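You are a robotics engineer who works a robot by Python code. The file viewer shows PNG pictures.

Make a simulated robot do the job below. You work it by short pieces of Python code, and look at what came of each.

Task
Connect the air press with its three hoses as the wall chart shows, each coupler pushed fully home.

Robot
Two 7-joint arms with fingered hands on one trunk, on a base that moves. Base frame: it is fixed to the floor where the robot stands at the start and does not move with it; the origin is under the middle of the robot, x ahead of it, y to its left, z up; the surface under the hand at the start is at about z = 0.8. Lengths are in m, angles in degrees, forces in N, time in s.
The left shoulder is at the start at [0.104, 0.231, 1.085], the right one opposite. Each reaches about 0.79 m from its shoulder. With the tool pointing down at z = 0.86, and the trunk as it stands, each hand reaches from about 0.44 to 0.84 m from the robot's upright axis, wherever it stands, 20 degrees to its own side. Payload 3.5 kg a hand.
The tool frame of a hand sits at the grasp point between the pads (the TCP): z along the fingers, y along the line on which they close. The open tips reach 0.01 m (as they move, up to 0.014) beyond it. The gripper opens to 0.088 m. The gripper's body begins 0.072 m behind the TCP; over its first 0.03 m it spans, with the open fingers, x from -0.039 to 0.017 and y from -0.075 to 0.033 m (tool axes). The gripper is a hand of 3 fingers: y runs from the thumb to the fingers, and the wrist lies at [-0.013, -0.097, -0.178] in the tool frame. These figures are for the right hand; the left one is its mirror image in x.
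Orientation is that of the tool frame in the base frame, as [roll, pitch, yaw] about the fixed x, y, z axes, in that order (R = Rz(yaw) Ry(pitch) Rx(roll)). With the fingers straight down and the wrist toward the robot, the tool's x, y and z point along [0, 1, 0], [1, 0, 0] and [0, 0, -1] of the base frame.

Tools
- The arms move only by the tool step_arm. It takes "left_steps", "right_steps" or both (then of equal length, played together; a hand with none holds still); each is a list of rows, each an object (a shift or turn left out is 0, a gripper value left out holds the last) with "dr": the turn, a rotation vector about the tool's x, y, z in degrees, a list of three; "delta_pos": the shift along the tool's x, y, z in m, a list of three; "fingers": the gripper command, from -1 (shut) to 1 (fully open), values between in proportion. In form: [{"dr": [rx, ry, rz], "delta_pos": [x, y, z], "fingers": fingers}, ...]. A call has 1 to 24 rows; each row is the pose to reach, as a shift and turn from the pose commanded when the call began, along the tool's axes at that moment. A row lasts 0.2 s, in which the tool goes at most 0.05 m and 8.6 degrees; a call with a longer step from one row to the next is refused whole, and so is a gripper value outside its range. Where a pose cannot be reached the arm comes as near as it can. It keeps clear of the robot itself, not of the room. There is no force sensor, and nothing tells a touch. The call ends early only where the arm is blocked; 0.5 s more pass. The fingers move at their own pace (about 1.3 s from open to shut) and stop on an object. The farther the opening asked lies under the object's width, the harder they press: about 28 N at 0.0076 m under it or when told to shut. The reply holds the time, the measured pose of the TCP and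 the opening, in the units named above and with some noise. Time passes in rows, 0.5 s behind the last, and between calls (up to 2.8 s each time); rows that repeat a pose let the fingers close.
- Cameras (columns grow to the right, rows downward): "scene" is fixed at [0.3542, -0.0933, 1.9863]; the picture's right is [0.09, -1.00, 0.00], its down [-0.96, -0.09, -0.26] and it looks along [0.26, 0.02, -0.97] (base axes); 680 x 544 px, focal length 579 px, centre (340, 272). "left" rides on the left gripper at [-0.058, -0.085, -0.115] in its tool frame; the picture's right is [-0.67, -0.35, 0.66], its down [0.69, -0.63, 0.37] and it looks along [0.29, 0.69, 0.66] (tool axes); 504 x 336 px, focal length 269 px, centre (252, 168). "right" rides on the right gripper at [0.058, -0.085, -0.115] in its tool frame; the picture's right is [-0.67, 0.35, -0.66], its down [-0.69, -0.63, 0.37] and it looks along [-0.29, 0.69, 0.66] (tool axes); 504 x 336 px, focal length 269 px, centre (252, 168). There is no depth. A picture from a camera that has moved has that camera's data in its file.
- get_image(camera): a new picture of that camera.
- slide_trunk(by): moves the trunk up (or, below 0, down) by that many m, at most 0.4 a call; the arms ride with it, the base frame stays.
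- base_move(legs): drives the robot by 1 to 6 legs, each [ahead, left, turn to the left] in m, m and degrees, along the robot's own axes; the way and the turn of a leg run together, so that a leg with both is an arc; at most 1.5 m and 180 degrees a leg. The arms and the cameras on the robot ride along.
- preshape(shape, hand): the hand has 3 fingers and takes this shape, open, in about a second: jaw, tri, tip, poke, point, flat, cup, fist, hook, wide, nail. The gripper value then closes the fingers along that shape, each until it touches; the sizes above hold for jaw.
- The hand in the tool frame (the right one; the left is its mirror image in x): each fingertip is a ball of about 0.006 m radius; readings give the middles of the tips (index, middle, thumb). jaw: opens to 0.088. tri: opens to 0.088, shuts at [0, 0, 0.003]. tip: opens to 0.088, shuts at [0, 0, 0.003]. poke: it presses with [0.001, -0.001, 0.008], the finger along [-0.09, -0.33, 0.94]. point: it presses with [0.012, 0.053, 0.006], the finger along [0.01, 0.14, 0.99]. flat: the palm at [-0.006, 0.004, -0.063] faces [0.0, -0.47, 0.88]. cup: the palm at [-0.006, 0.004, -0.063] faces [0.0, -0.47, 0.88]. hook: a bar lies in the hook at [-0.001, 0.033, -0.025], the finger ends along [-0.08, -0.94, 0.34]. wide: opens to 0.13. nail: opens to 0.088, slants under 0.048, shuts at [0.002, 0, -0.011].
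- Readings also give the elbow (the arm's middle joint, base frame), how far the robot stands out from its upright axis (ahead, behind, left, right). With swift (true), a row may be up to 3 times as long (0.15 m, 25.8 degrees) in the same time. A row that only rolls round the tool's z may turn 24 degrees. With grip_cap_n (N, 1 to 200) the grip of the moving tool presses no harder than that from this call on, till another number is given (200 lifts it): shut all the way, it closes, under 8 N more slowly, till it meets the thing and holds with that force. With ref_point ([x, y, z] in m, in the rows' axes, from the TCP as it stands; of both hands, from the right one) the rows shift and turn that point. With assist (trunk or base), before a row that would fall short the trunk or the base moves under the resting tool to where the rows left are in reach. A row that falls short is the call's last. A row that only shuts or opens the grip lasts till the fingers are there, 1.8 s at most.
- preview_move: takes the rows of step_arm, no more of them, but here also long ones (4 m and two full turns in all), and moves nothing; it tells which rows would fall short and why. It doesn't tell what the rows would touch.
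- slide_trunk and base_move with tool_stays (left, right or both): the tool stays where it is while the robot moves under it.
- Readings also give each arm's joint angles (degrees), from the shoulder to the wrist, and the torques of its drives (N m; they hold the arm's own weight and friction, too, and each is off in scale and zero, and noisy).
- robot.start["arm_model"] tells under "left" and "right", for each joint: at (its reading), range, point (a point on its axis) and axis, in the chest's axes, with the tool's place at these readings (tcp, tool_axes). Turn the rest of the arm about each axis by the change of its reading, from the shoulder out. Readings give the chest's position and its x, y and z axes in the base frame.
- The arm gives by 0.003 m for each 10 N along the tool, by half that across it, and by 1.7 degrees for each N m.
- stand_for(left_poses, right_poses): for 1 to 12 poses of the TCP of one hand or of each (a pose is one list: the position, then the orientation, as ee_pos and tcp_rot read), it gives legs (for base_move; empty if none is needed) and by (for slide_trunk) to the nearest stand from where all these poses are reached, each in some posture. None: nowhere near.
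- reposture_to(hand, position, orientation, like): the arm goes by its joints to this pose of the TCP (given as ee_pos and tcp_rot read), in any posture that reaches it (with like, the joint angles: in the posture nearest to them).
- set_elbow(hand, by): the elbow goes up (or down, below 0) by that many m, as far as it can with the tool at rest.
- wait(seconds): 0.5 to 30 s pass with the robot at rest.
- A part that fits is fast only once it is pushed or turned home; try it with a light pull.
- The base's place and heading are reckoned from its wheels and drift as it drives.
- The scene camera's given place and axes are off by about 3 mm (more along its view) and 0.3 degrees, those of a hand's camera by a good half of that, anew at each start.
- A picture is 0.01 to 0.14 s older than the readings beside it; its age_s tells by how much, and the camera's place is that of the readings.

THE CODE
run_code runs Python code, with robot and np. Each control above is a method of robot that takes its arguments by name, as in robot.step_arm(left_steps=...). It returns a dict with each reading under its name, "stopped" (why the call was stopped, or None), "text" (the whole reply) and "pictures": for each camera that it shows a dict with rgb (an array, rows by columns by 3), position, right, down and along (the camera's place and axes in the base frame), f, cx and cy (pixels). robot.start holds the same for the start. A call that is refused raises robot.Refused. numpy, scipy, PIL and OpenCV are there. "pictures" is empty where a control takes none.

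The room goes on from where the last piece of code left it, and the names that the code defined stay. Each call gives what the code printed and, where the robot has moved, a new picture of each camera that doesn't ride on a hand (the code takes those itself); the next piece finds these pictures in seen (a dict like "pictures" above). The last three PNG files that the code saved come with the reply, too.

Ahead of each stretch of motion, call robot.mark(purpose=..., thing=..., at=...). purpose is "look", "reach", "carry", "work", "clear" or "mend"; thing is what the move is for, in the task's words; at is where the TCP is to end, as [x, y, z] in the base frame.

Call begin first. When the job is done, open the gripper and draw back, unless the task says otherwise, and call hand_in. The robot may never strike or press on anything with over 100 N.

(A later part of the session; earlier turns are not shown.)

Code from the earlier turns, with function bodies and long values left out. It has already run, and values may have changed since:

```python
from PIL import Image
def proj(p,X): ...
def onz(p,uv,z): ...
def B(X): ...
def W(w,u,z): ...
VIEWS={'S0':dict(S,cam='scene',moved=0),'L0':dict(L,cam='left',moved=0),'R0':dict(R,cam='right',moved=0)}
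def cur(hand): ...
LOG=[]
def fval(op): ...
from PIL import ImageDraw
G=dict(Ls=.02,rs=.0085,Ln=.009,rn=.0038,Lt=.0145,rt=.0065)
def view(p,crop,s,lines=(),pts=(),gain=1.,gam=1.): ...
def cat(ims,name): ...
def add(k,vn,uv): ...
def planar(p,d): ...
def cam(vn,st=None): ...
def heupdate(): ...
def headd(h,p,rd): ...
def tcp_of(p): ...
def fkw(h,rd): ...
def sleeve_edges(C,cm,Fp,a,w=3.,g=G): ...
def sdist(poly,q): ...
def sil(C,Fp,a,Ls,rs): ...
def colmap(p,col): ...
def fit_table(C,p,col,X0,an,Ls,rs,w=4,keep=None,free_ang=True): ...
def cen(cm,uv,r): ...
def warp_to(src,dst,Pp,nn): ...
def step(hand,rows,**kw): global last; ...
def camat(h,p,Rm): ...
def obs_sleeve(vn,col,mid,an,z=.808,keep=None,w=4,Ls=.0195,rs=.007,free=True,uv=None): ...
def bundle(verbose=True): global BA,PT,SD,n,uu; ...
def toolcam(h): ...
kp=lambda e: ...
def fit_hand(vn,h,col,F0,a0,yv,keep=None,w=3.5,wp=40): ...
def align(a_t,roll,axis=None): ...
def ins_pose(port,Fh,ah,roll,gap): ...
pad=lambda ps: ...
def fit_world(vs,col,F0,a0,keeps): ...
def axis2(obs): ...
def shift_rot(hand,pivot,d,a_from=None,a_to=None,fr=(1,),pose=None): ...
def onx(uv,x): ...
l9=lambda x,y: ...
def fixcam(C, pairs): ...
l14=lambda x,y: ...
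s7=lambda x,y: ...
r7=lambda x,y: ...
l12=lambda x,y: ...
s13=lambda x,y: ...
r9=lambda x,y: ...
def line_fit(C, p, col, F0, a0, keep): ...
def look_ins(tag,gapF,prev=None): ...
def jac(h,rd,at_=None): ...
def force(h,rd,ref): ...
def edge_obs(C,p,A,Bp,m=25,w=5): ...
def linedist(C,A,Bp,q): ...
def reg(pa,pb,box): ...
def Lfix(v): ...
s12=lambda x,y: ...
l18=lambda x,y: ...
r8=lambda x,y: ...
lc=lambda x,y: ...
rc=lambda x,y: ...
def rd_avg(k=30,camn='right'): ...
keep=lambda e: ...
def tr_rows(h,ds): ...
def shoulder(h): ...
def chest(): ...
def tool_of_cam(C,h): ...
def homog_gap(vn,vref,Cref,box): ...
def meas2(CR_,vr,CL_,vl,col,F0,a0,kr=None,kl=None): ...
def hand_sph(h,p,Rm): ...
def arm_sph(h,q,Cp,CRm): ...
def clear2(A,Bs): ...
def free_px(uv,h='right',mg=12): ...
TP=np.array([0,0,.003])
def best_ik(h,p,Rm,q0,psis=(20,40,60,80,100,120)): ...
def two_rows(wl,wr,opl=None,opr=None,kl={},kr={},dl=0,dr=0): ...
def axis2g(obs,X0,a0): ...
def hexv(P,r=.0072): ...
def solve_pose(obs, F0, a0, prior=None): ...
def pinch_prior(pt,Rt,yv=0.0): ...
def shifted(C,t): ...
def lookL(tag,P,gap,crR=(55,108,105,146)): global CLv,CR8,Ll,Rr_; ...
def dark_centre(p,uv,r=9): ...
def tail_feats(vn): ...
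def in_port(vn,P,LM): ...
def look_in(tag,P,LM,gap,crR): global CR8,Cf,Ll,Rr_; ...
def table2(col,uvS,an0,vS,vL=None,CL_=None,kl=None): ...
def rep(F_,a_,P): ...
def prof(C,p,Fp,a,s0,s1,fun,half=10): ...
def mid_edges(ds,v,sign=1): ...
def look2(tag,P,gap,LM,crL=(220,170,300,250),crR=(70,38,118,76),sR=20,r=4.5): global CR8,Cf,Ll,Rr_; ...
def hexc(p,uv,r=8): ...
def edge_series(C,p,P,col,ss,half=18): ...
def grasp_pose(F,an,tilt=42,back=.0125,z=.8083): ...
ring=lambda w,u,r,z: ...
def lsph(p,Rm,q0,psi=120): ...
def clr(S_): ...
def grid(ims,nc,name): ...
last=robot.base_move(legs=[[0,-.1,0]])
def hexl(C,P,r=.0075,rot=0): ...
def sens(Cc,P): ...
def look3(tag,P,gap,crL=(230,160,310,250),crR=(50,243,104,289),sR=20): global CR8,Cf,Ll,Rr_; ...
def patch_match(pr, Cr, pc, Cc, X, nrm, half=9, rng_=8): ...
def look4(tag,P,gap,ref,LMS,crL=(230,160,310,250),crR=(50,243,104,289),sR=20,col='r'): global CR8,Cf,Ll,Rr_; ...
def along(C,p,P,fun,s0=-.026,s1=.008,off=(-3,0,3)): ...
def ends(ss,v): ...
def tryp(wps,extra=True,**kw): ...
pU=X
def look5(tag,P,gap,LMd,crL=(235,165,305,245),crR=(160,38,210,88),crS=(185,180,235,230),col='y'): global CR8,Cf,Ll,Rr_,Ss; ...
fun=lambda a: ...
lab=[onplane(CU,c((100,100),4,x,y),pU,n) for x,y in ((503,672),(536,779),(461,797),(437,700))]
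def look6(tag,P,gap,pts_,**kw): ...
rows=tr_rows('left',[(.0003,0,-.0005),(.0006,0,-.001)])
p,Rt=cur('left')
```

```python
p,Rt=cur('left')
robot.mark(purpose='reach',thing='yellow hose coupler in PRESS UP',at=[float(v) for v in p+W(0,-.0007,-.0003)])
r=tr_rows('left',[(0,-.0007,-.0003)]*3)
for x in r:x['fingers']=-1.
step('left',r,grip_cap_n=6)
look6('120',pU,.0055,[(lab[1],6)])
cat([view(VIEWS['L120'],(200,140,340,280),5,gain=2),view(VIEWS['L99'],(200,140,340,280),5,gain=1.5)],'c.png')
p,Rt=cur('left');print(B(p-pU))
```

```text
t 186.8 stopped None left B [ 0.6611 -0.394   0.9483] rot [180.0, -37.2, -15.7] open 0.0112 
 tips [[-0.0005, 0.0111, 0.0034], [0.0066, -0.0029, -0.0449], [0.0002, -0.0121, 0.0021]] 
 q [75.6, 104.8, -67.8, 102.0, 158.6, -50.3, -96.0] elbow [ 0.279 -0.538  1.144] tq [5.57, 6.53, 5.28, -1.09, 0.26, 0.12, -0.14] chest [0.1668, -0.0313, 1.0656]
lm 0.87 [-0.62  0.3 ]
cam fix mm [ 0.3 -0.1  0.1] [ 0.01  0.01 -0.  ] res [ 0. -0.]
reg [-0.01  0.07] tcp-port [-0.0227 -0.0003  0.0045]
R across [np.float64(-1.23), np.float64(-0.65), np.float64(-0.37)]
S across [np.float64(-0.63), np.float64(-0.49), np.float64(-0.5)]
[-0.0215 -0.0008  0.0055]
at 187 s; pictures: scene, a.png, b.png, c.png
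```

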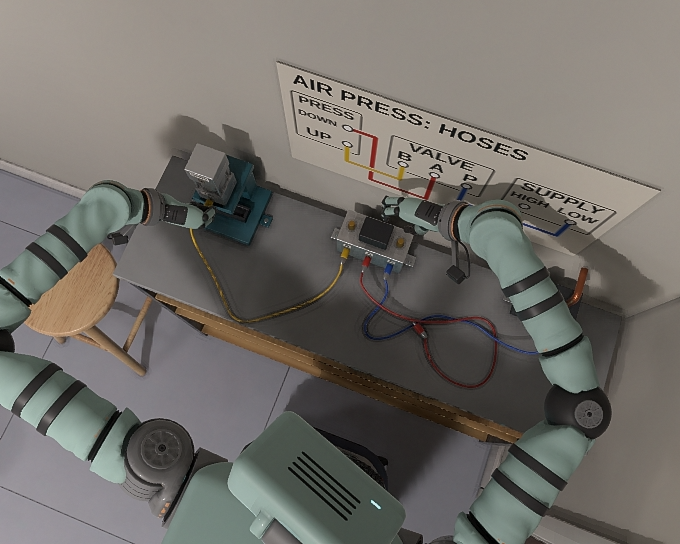

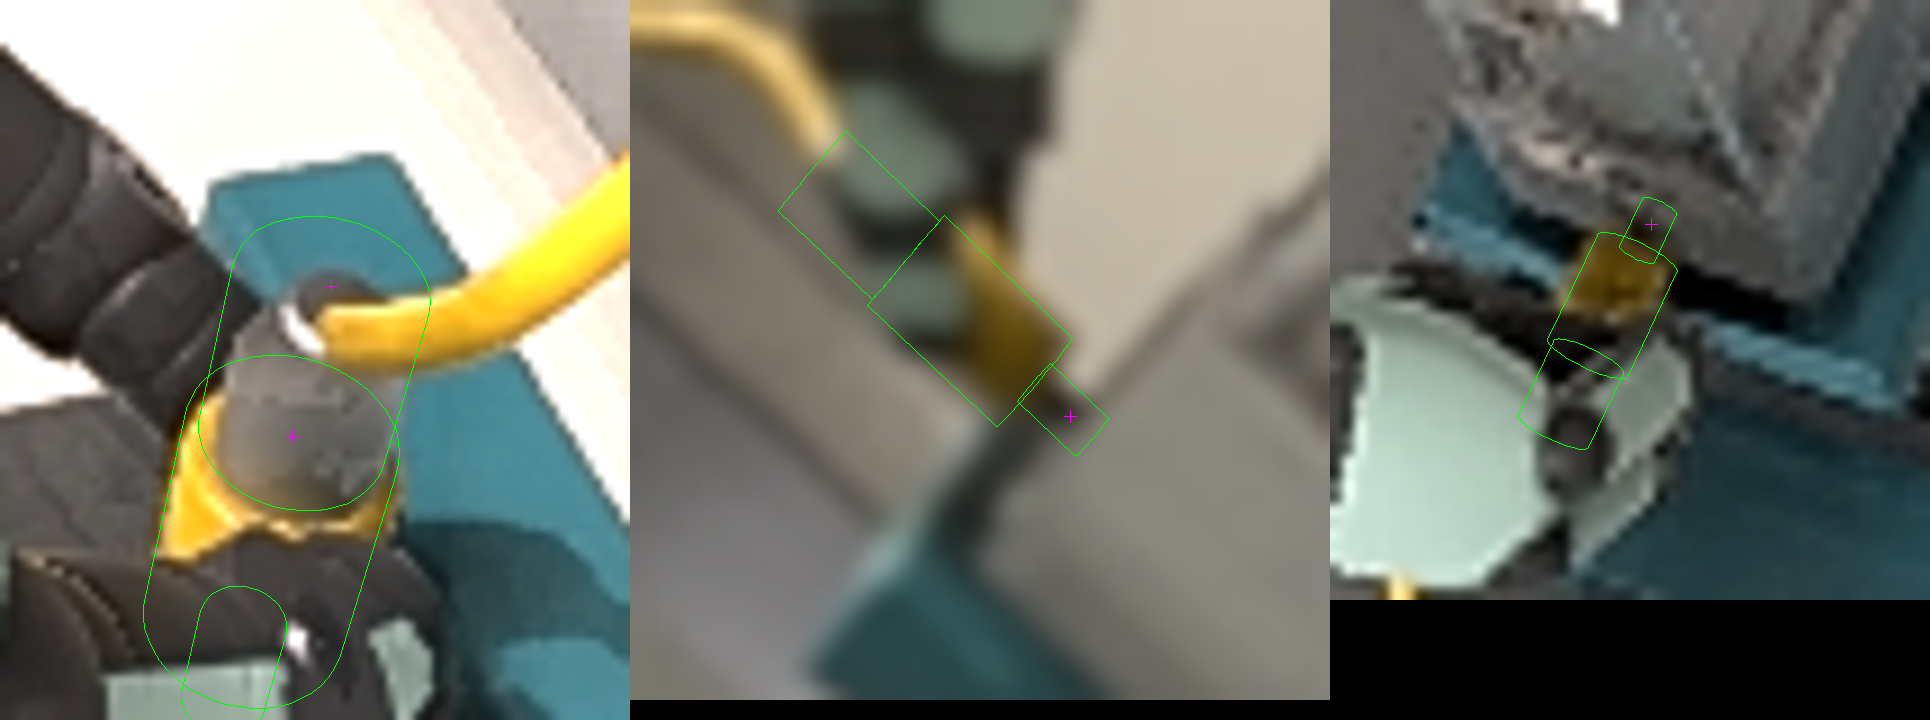

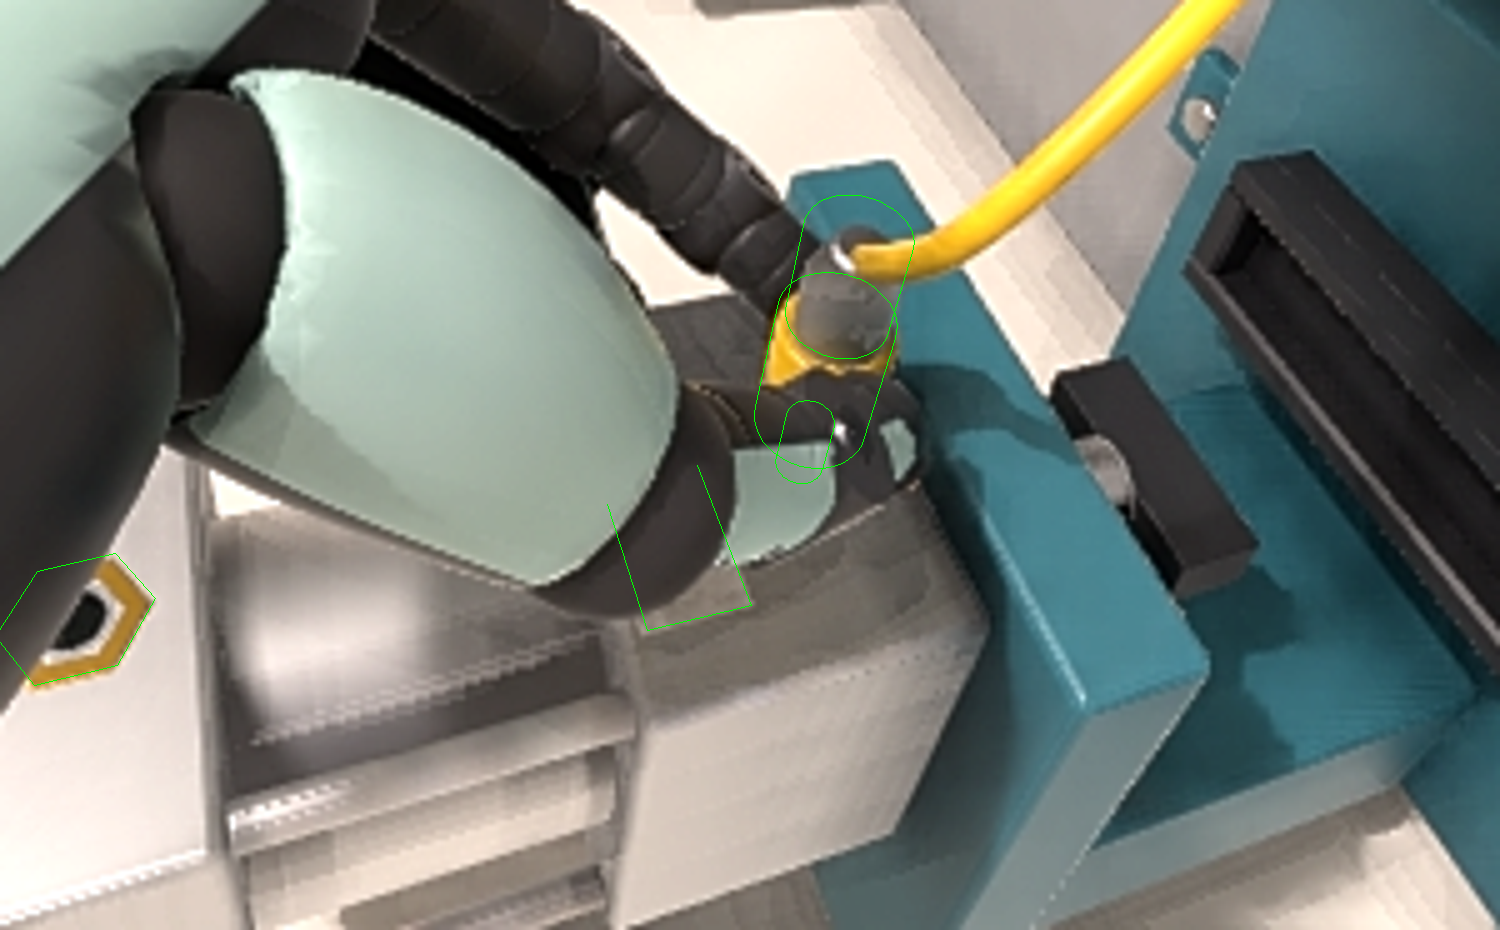

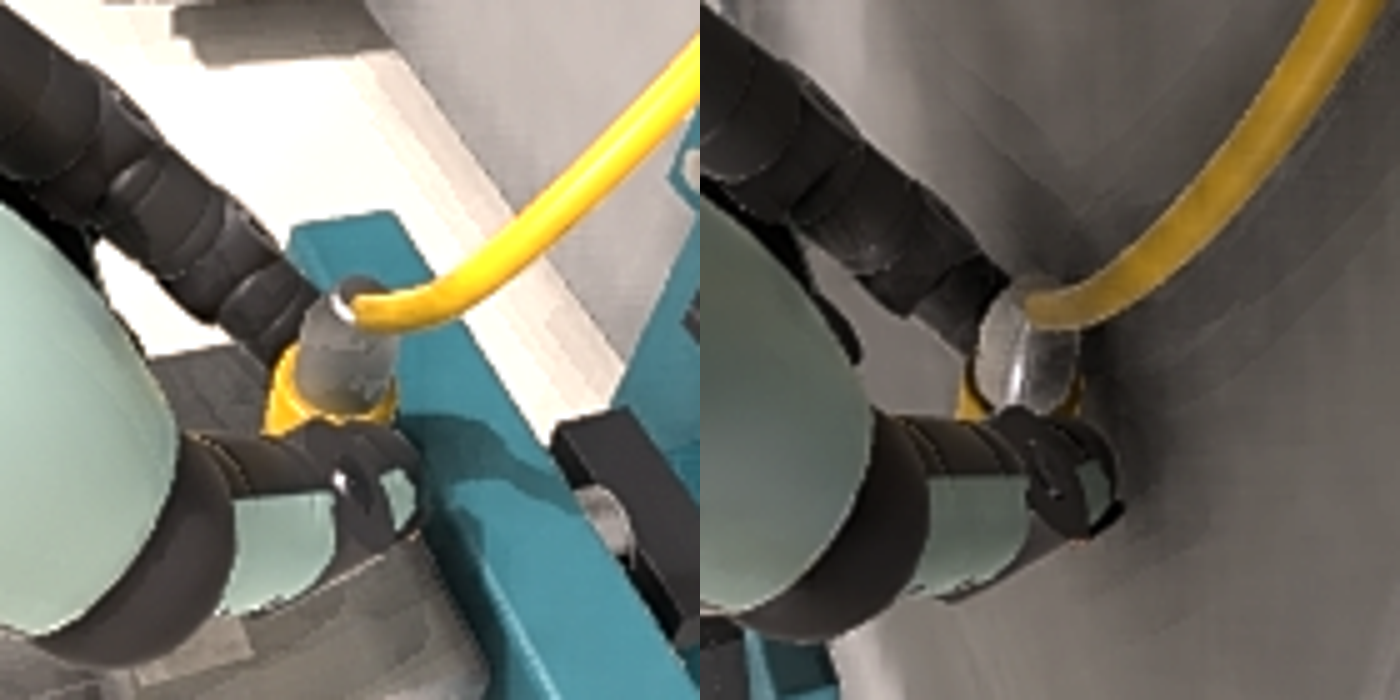

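```python
ks=[k for k in VIEWS if k[0]=='L' and k[1:].isdigit() and int(k[1:])>=76];print(ks)
def sheet(ks,name,crop=(235,175,300,245),s=4,per=7):
    ims=[]
    for k in ks:
        g=70/max(40,np.mean(VIEWS[k]['rgb'][195:225,255:275]))*1.6
        im=view(VIEWS[k],crop,s,pts=[(265,213)],gain=g);ImageDraw.Draw(im).text((3,3),k,fill=(255,0,0));ims.append(im)
    w_,h_=ims[0].size;o=Image.new('RGB',(w_*per,h_*((len(ims)+per-1)//per)))
    for i,im in enumerate(ims):o.paste(im,((i%per)*w_,(i//per)*h_))
    o.save(name)
sheet(ks[:21],'a.png');sheet(ks[21:],'b.png')
for r_ in LOG[-48:]:print(r_['t'],B(np.array(r_['left_ee_pos'])).round(4),r_['left_opening'],r_['left_fingertips'][0],r_['left_fingertips'][2])
```

```text
['L76', 'L77', 'L78', 'L79', 'L80', 'L81', 'L82', 'L83', 'L84', 'L85', 'L86', 'L87', 'L88', 'L89', 'L90', 'L91', 'L92', 'L93', 'L94', 'L95', 'L96', 'L97', 'L98', 'L99', 'L100', 'L101', 'L102', 'L103', 'L104', 'L105', 'L106', 'L107', 'L108', 'L109', 'L110', 'L111', 'L112', 'L113', 'L114', 'L115', 'L116', 'L117', 'L118', 'L119', 'L120']
107.0 [ 0.7043 -0.0284  0.8436] 0.0058 [-0.0008, 0.0117, 0.004] [-0.0033, -0.0094, 0.0021]
108.0 [ 0.6989 -0.0295  0.8432] 0.0049 [-0.0008, 0.0117, 0.004] [0.0027, -0.0077, 0.0013]
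109.0 [ 0.6905 -0.0271  0.8446] 0.0256 [-0.0003, 0.0202, 0.0027] [0.0018, -0.0185, 0.0016]
112.1 [ 0.5843 -0.1166  0.8327] 0.0227 [0.0006, 0.017, 0.0029] [-0.0002, -0.0188, 0.0042]
113.2 [ 0.5866 -0.1136  0.8092] 0.0229 [0.0006, 0.017, 0.0029] [0.0009, -0.0196, 0.0035]
114.3 [ 0.587  -0.1134  0.8097] 0.0086 [0.0005, 0.0119, 0.0036] [0.0003, -0.0106, 0.0029]
118.6 [ 0.675  -0.122   0.8423] 0.0088 [-0.0002, 0.0113, 0.0042] [-0.0001, -0.0115, 0.002]
119.9 [ 0.6926 -0.1226  0.8416] 0.0072 [-0.0002, 0.0113, 0.0042] [-0.0009, -0.0106, 0.0034]
121.0 [ 0.6995 -0.1229  0.845 ] 0.0074 [-0.0006, 0.0098, 0.0028] [-0.0031, -0.0106, 0.0032]
122.3 [ 0.7053 -0.1224  0.8434] 0.0061 [-0.0025, 0.01, 0.0045] [-0.0054, -0.0102, 0.003]
123.3 [ 0.7015 -0.1222  0.8424] 0.0057 [-0.0016, 0.0099, 0.0041] [-0.0024, -0.009, 0.002]
124.4 [ 0.6961 -0.1223  0.8419] 0.0263 [-0.0002, 0.0205, 0.0029] [-0.0009, -0.0196, 0.0019]
126.1 [ 0.6572 -0.0849  0.895 ] 0.0298 [0.0, 0.0206, 0.0041] [0.0002, -0.0203, 0.0015]
127.9 [ 0.6557 -0.0848  0.8944] 0.0298 [0.0, 0.0206, 0.0041] [0.0002, -0.0203, 0.0015]
129.7 [0.6582 0.0158 0.8947] 0.0298 [0.0, 0.0206, 0.0041] [0.0002, -0.0203, 0.0015]
132.0 [0.67   0.0858 0.8315] 0.0196 [0.0002, 0.0147, 0.0031] [0.0, -0.016, 0.0029]
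134.1 [0.6728 0.0864 0.8116] 0.0196 [0.0002, 0.0147, 0.0031] [0.0, -0.016, 0.0029]
134.9 [0.673  0.0882 0.8091] 0.0197 [0.0, 0.0158, 0.003] [0.0008, -0.0162, 0.0021]
136.1 [0.6736 0.0888 0.8105] 0.0036 [0.001, 0.0116, 0.0044] [0.0007, -0.0089, 0.0042]
140.3 [ 0.6764 -0.0761  0.8412] 0.0021 [-0.001, 0.0113, 0.0052] [-0.0006, -0.0107, 0.0033]
141.5 [ 0.6917 -0.0722  0.8445] 0.0026 [0.0007, 0.0107, 0.0049] [-0.0006, -0.0107, 0.0033]
142.9 [ 0.6981 -0.0724  0.8436] 0.0028 [-0.0011, 0.0101, 0.0035] [-0.0022, -0.01, 0.0033]
144.2 [ 0.7047 -0.0737  0.8438] 0.0028 [-0.0024, 0.0098, 0.0041] [-0.0042, -0.0096, 0.0031]
145.4 [ 0.6992 -0.0746  0.8412] 0.0022 [-0.0003, 0.0101, 0.0037] [0.0001, -0.009, 0.0032]
146.6 [ 0.6951 -0.0741  0.8445] 0.0215 [0.0001, 0.0182, 0.0035] [0.001, -0.0181, 0.0022]
150.4 [ 0.5468 -0.117   0.8332] 0.0228 [0.0001, 0.0182, 0.0035] [-0.0001, -0.018, 0.0033]
151.5 [ 0.5456 -0.1157  0.8089] 0.0225 [0.0001, 0.0182, 0.0035] [-0.0001, -0.018, 0.0033]
153.0 [ 0.5455 -0.1121  0.8094] 0.0043 [0.0004, 0.0134, 0.0052] [0.0008, -0.0104, 0.003]
157.2 [ 0.6276 -0.3973  0.9444] 0.0055 [-0.0013, 0.0106, 0.0042] [-0.0006, -0.011, 0.0032]
158.3 [ 0.6514 -0.3915  0.9469] 0.0056 [-0.0013, 0.0106, 0.0042] [0.0005, -0.0107, 0.004]
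159.8 [ 0.6623 -0.3929  0.9474] 0.0064 [-0.0011, 0.0103, 0.0039] [-0.0028, -0.0088, 0.0027]
161.1 [ 0.6706 -0.3936  0.9481] 0.0053 [-0.0003, 0.0103, 0.0038] [-0.0048, -0.008, 0.0022]
162.4 [ 0.6647 -0.3953  0.9458] 0.0046 [-0.0003, 0.0103, 0.0038] [-0.0021, -0.0077, 0.0015]
163.4 [ 0.6559 -0.3936  0.9461] 0.0055 [-0.0003, 0.0103, 0.0038] [-0.0086, -0.0084, 0.0027]
164.7 [ 0.6594 -0.3926  0.9489] 0.0057 [-0.0003, 0.0103, 0.0038] [-0.0059, -0.0094, 0.0032]
166.5 [ 0.6754 -0.3929  0.9496] 0.0049 [-0.0003, 0.0103, 0.0038] [-0.0132, -0.0054, 0.0007]
167.8 [ 0.6697 -0.3953  0.9481] 0.0057 [0.0002, 0.0126, 0.0043] [-0.007, -0.009, 0.0021]
170.9 [ 0.6018 -0.3457  0.8113] 0.0 [-0.0016, 0.003, 0.0033] [0.0001, -0.0046, 0.0023]
173.3 [ 0.6555 -0.3898  0.9651] 0.0255 [0.0007, 0.0176, 0.0027] [-0.0004, -0.019, 0.0017]
174.3 [ 0.6569 -0.3949  0.9412] 0.0255 [0.0007, 0.0176, 0.0027] [-0.0004, -0.019, 0.0017]
176.9 [ 0.6567 -0.3928  0.9469] 0.0089 [0.0004, 0.01, 0.0032] [0.0002, -0.0106, 0.0022]
178.3 [ 0.6647 -0.3934  0.9475] 0.0088 [-0.0011, 0.008, 0.0033] [-0.0045, -0.0112, 0.0016]
179.4 [ 0.6697 -0.3927  0.9527] 0.0075 [-0.0027, 0.0055, 0.0021] [-0.0006, -0.0041, 0.0008]
180.5 [ 0.6634 -0.3937  0.9405] 0.0252 [-0.0001, 0.0181, 0.0026] [0.0005, -0.0191, 0.0027]
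183.0 [ 0.6603 -0.3934  0.9421] 0.0106 [-0.0003, 0.009, 0.0027] [-0.0001, -0.0102, 0.002]
184.5 [ 0.6602 -0.3929  0.9418] 0.0202 [0.0003, 0.0156, 0.0031] [-0.0002, -0.0146, 0.0021]
185.3 [ 0.6604 -0.3928  0.947 ] 0.0205 [0.0003, 0.0156, 0.0031] [-0.0002, -0.0146, 0.0021]
186.8 [ 0.6611 -0.394   0.9483] 0.0112 [-0.0005, 0.0111, 0.0034] [0.0002, -0.0121, 0.0021]
at 187 s; pictures: a.png, b.png
```

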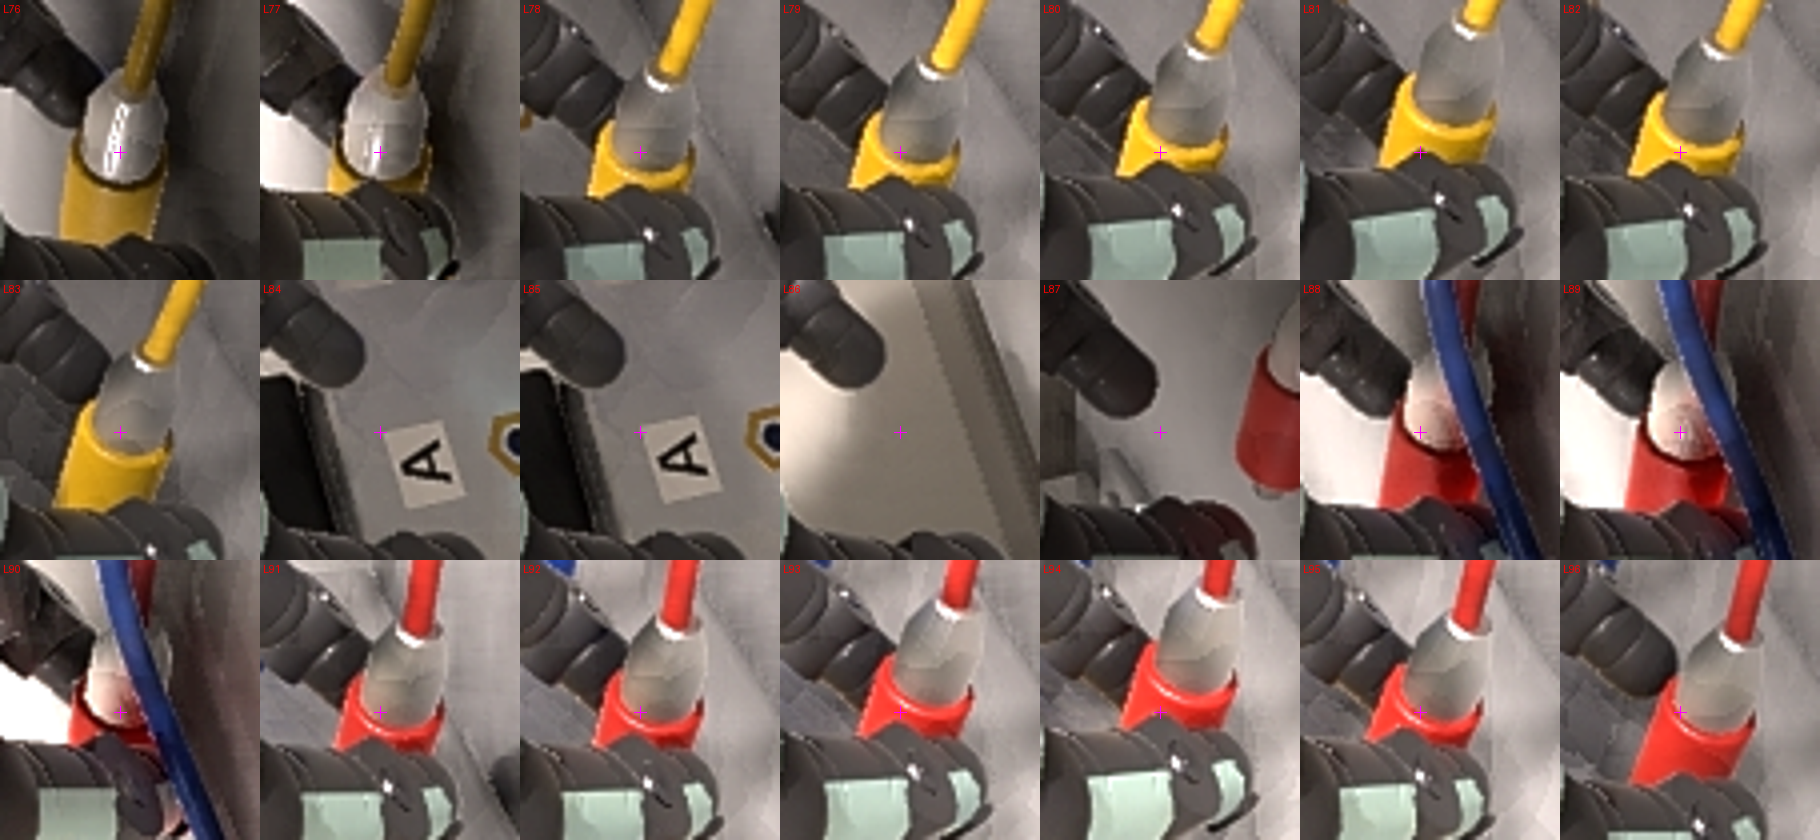

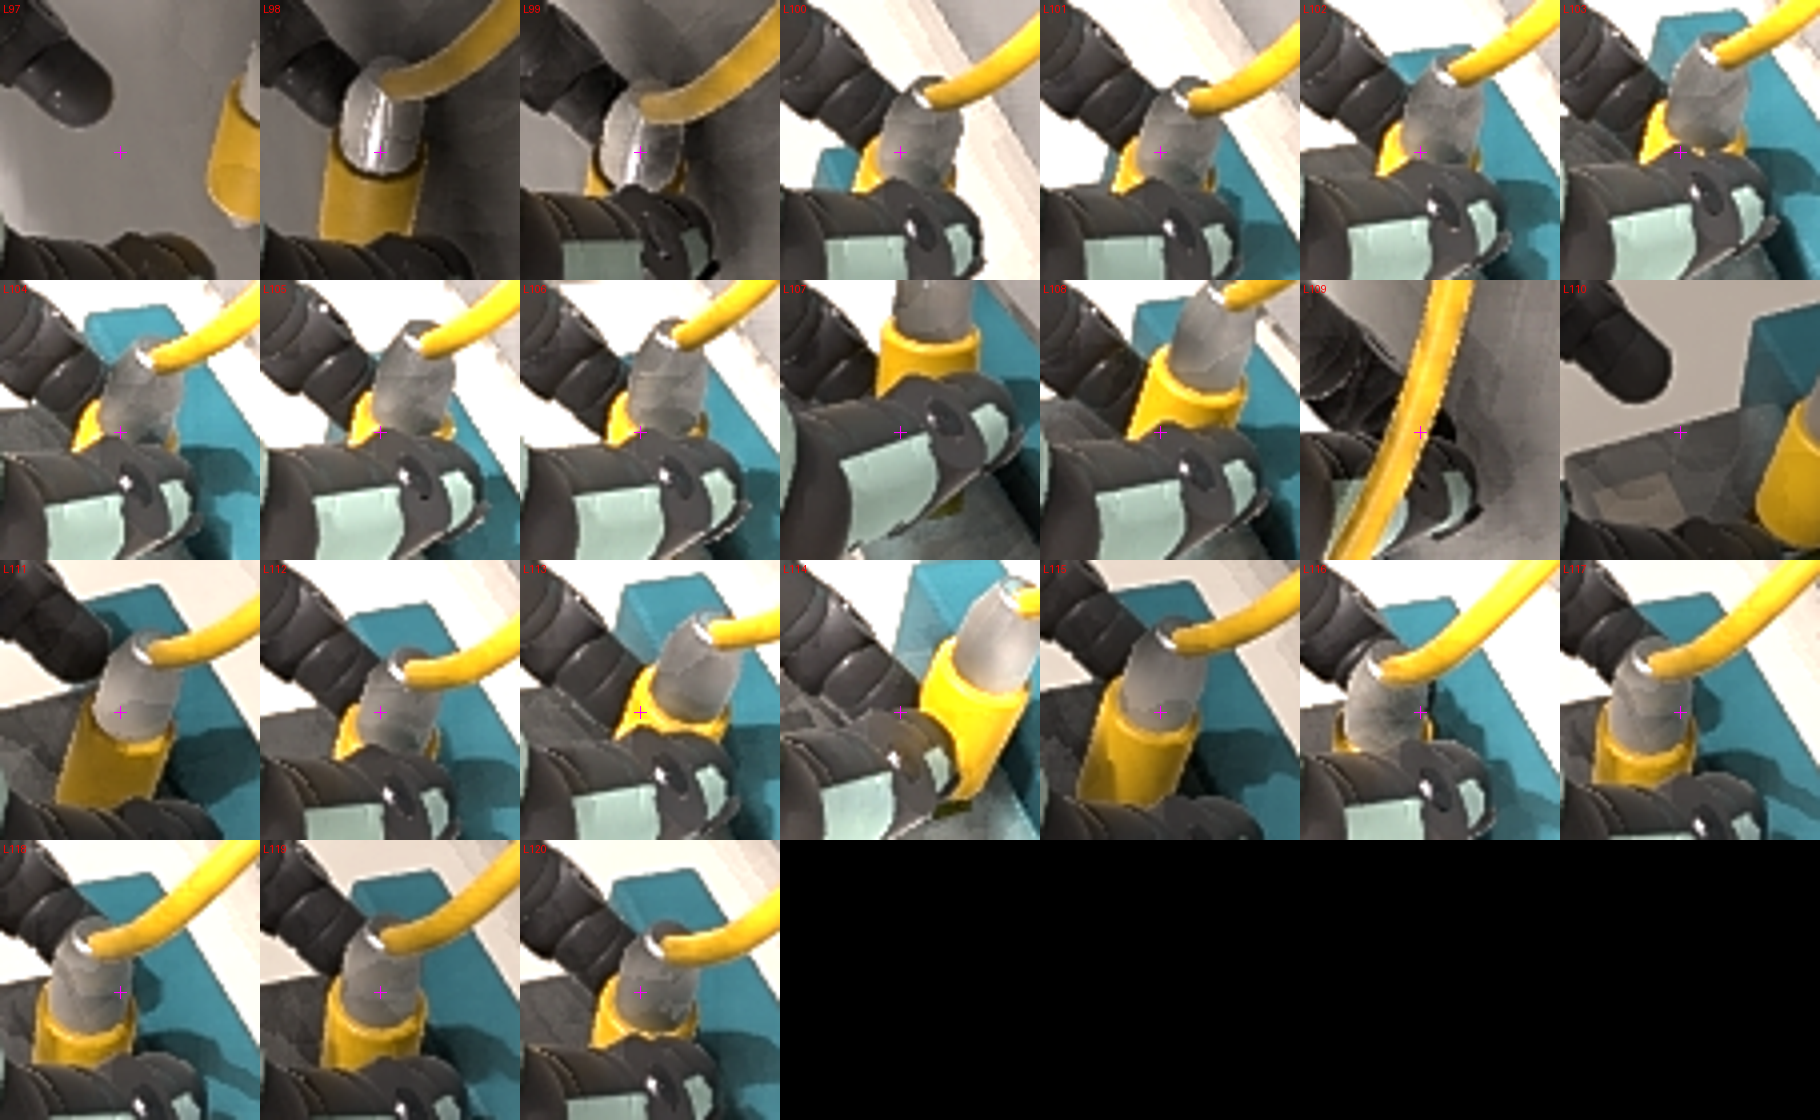

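```python
p,Rt=cur('left')
robot.mark(purpose='work',thing='yellow hose coupler into PRESS UP',at=[float(v) for v in p+W(.014,.0012,0)])
REF120=[last]
r=tr_rows('left',[(0.001,.0012,-.0002),(0.003,.0012,-.0002),(.004,.0012,-.0002)])
step('left',r,grip_cap_n=11)
look6('121',pU,.0055,[(lab[1],6)])
sheet(['L78','L79','L80','L112','L113','L120','L121'],'c.png')
p,Rt=cur('left');print(B(p-pU),force('left',last,REF120))
```

```text
t 187.7 stopped None left B [ 0.6608 -0.3931  0.9472] rot [179.8, -37.1, -15.6] open 0.0102 
 tips [[0.0, 0.0089, 0.0032], [0.0071, -0.0017, -0.0495], [-0.0015, -0.011, 0.0029]] 
 q [75.8, 104.1, -67.7, 101.5, 158.1, -50.6, -95.3] elbow [ 0.279 -0.536  1.142] tq [6.52, 5.46, 6.46, -1.92, 0.17, 0.82, -0.37] chest [0.165, -0.0297, 1.0655]
lm 0.795 [-1.43  1.66]
reg [0.07 0.73] tcp-port [-0.0204  0.0013  0.0055]
R across [np.float64(-2.26), np.float64(-0.78), np.float64(-0.33)]
S across [np.float64(-0.47), np.float64(-0.29), np.float64(-0.13)]
[-0.0218  0.0001  0.0044] [ 5.9  0.7 -0.1]
at 188 s; pictures: scene, a.png, b.png, c.png
```

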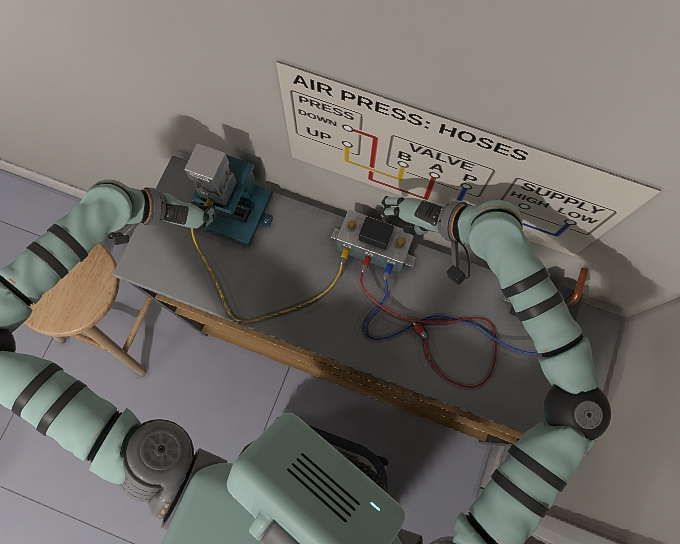

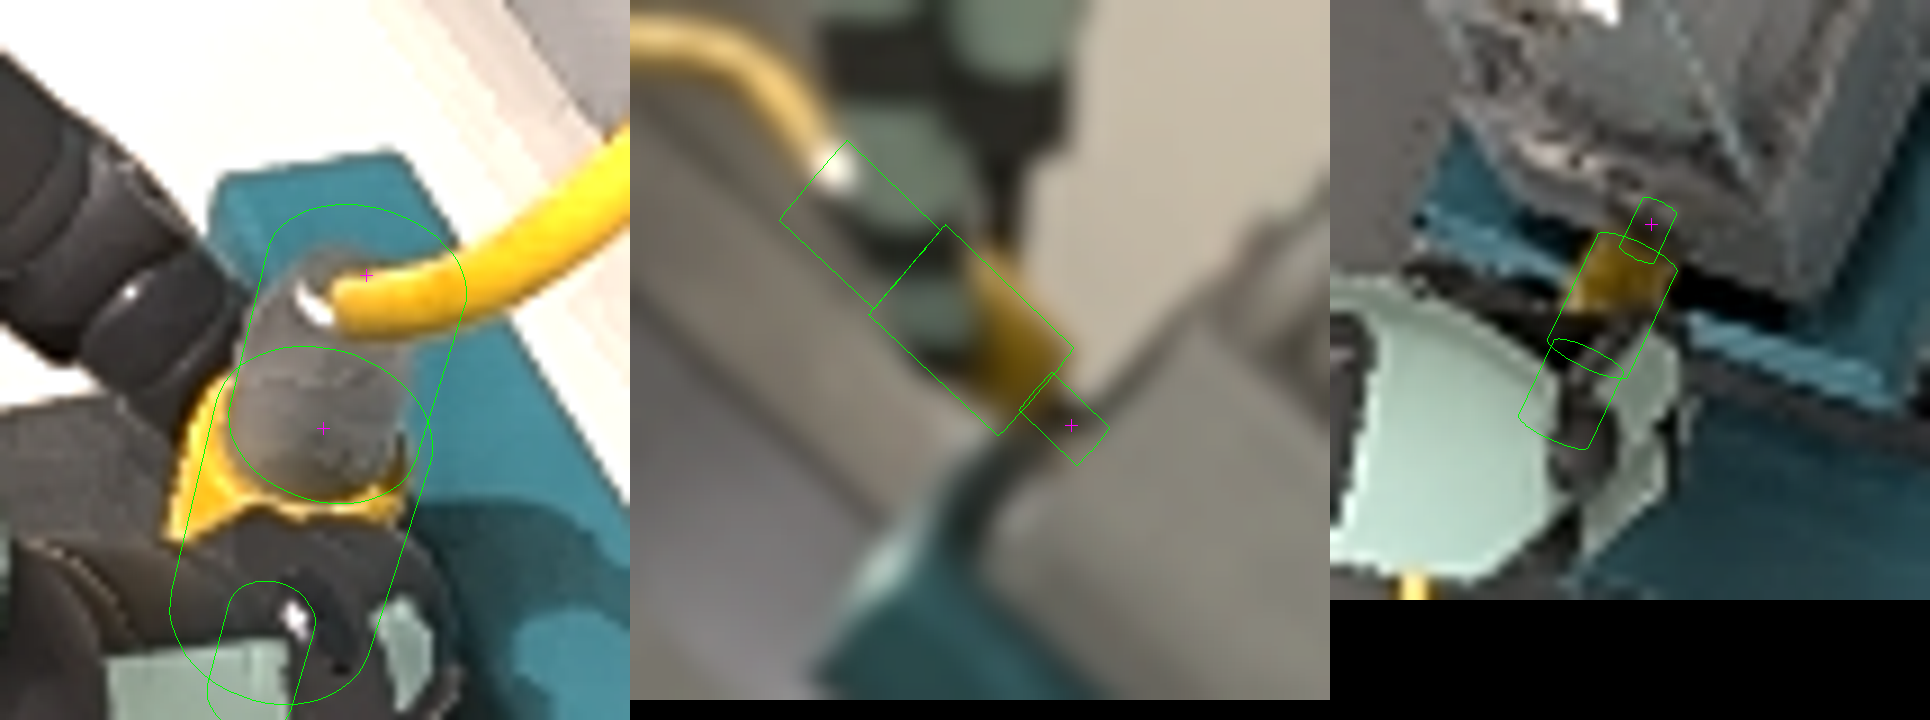

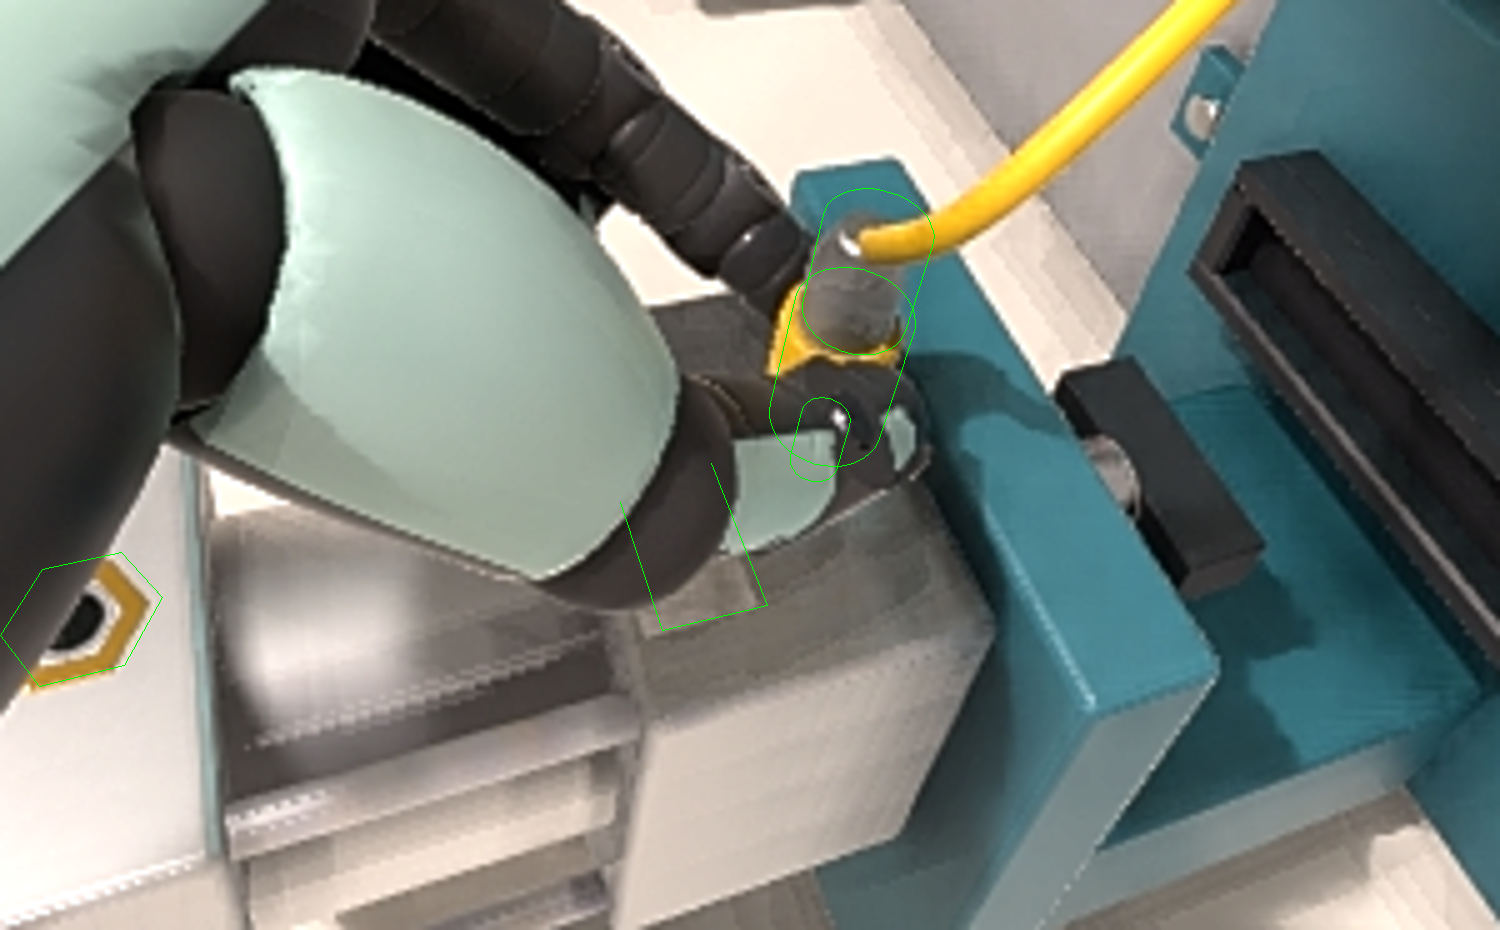

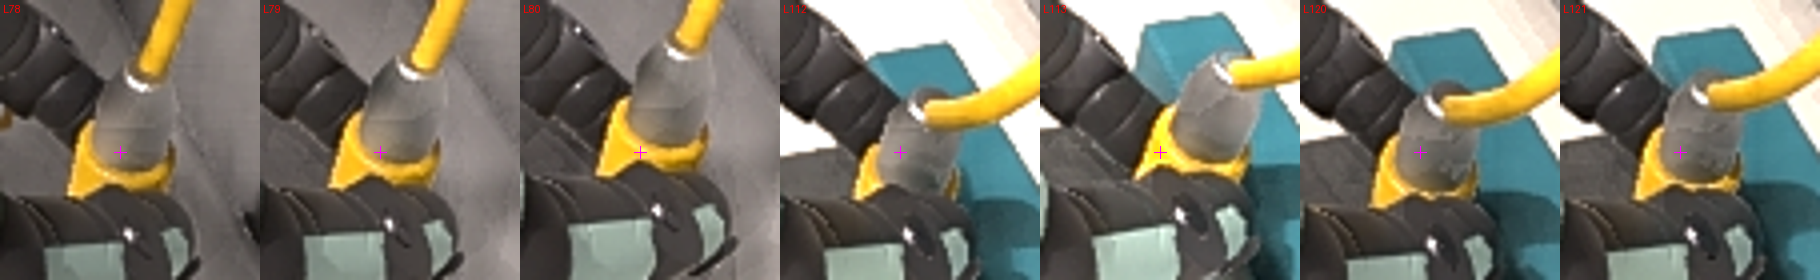

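```python
C120=fixcam(cam('L120'),[(lab[1],proj(cam('L120'),lab[1])+np.array([-.62,.3]))])
# extra landmarks on the teal plate's front edge
LMT=[onz(C120,np.array(q),.929) for q in ((277.5,182.5),(320.,292.))] if True else None
print([B(x).round(4) for x in LMT])
r=tr_rows('left',[(0.002,0,.0001),(0.004,0,.0002),(.006,0,.0003)])
step('left',r,grip_cap_n=14)
look6('122',pU,.0045,[(lab[1],6)])
sheet(['L79','L80','L81','L113','L120','L121','L122'],'c.png')
p,Rt=cur('left');print(B(p-pU),force('left',last,REF120))
```

```text
cam fix mm [ 0.3 -0.1  0.1] [ 0.01  0.01 -0.  ] res [ 0. -0.]
[array([ 0.6532, -0.3749,  0.929 ]), array([ 0.6732, -0.4367,  0.929 ])]
t 188.7 stopped None left B [ 0.6687 -0.3923  0.949 ] rot [179.6, -37.2, -15.3] open 0.0092 
 tips [[-0.0111, 0.0071, 0.0029], [0.0071, -0.0017, -0.0495], [-0.0015, -0.011, 0.0029]] 
 q [76.2, 102.9, -67.4, 100.0, 157.6, -51.1, -94.5] elbow [ 0.288 -0.539  1.136] tq [4.94, 5.76, 4.51, -1.3, 0.02, 0.27, -0.43] chest [0.1651, -0.0301, 1.0655]
lm 0.825 [  8.68 -10.49]
reg [0.06 0.02] tcp-port [-0.0134  0.0018  0.0065]
R across [np.float64(-1.52), np.float64(-1.03), np.float64(-0.86)]
S across [np.float64(1.52), np.float64(-2.24), np.float64(-2.05)]
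[-0.0138  0.0009  0.0062] [ 3.8  0.1 -3.1]
at 189 s; pictures: scene, a.png, b.png, c.png
```

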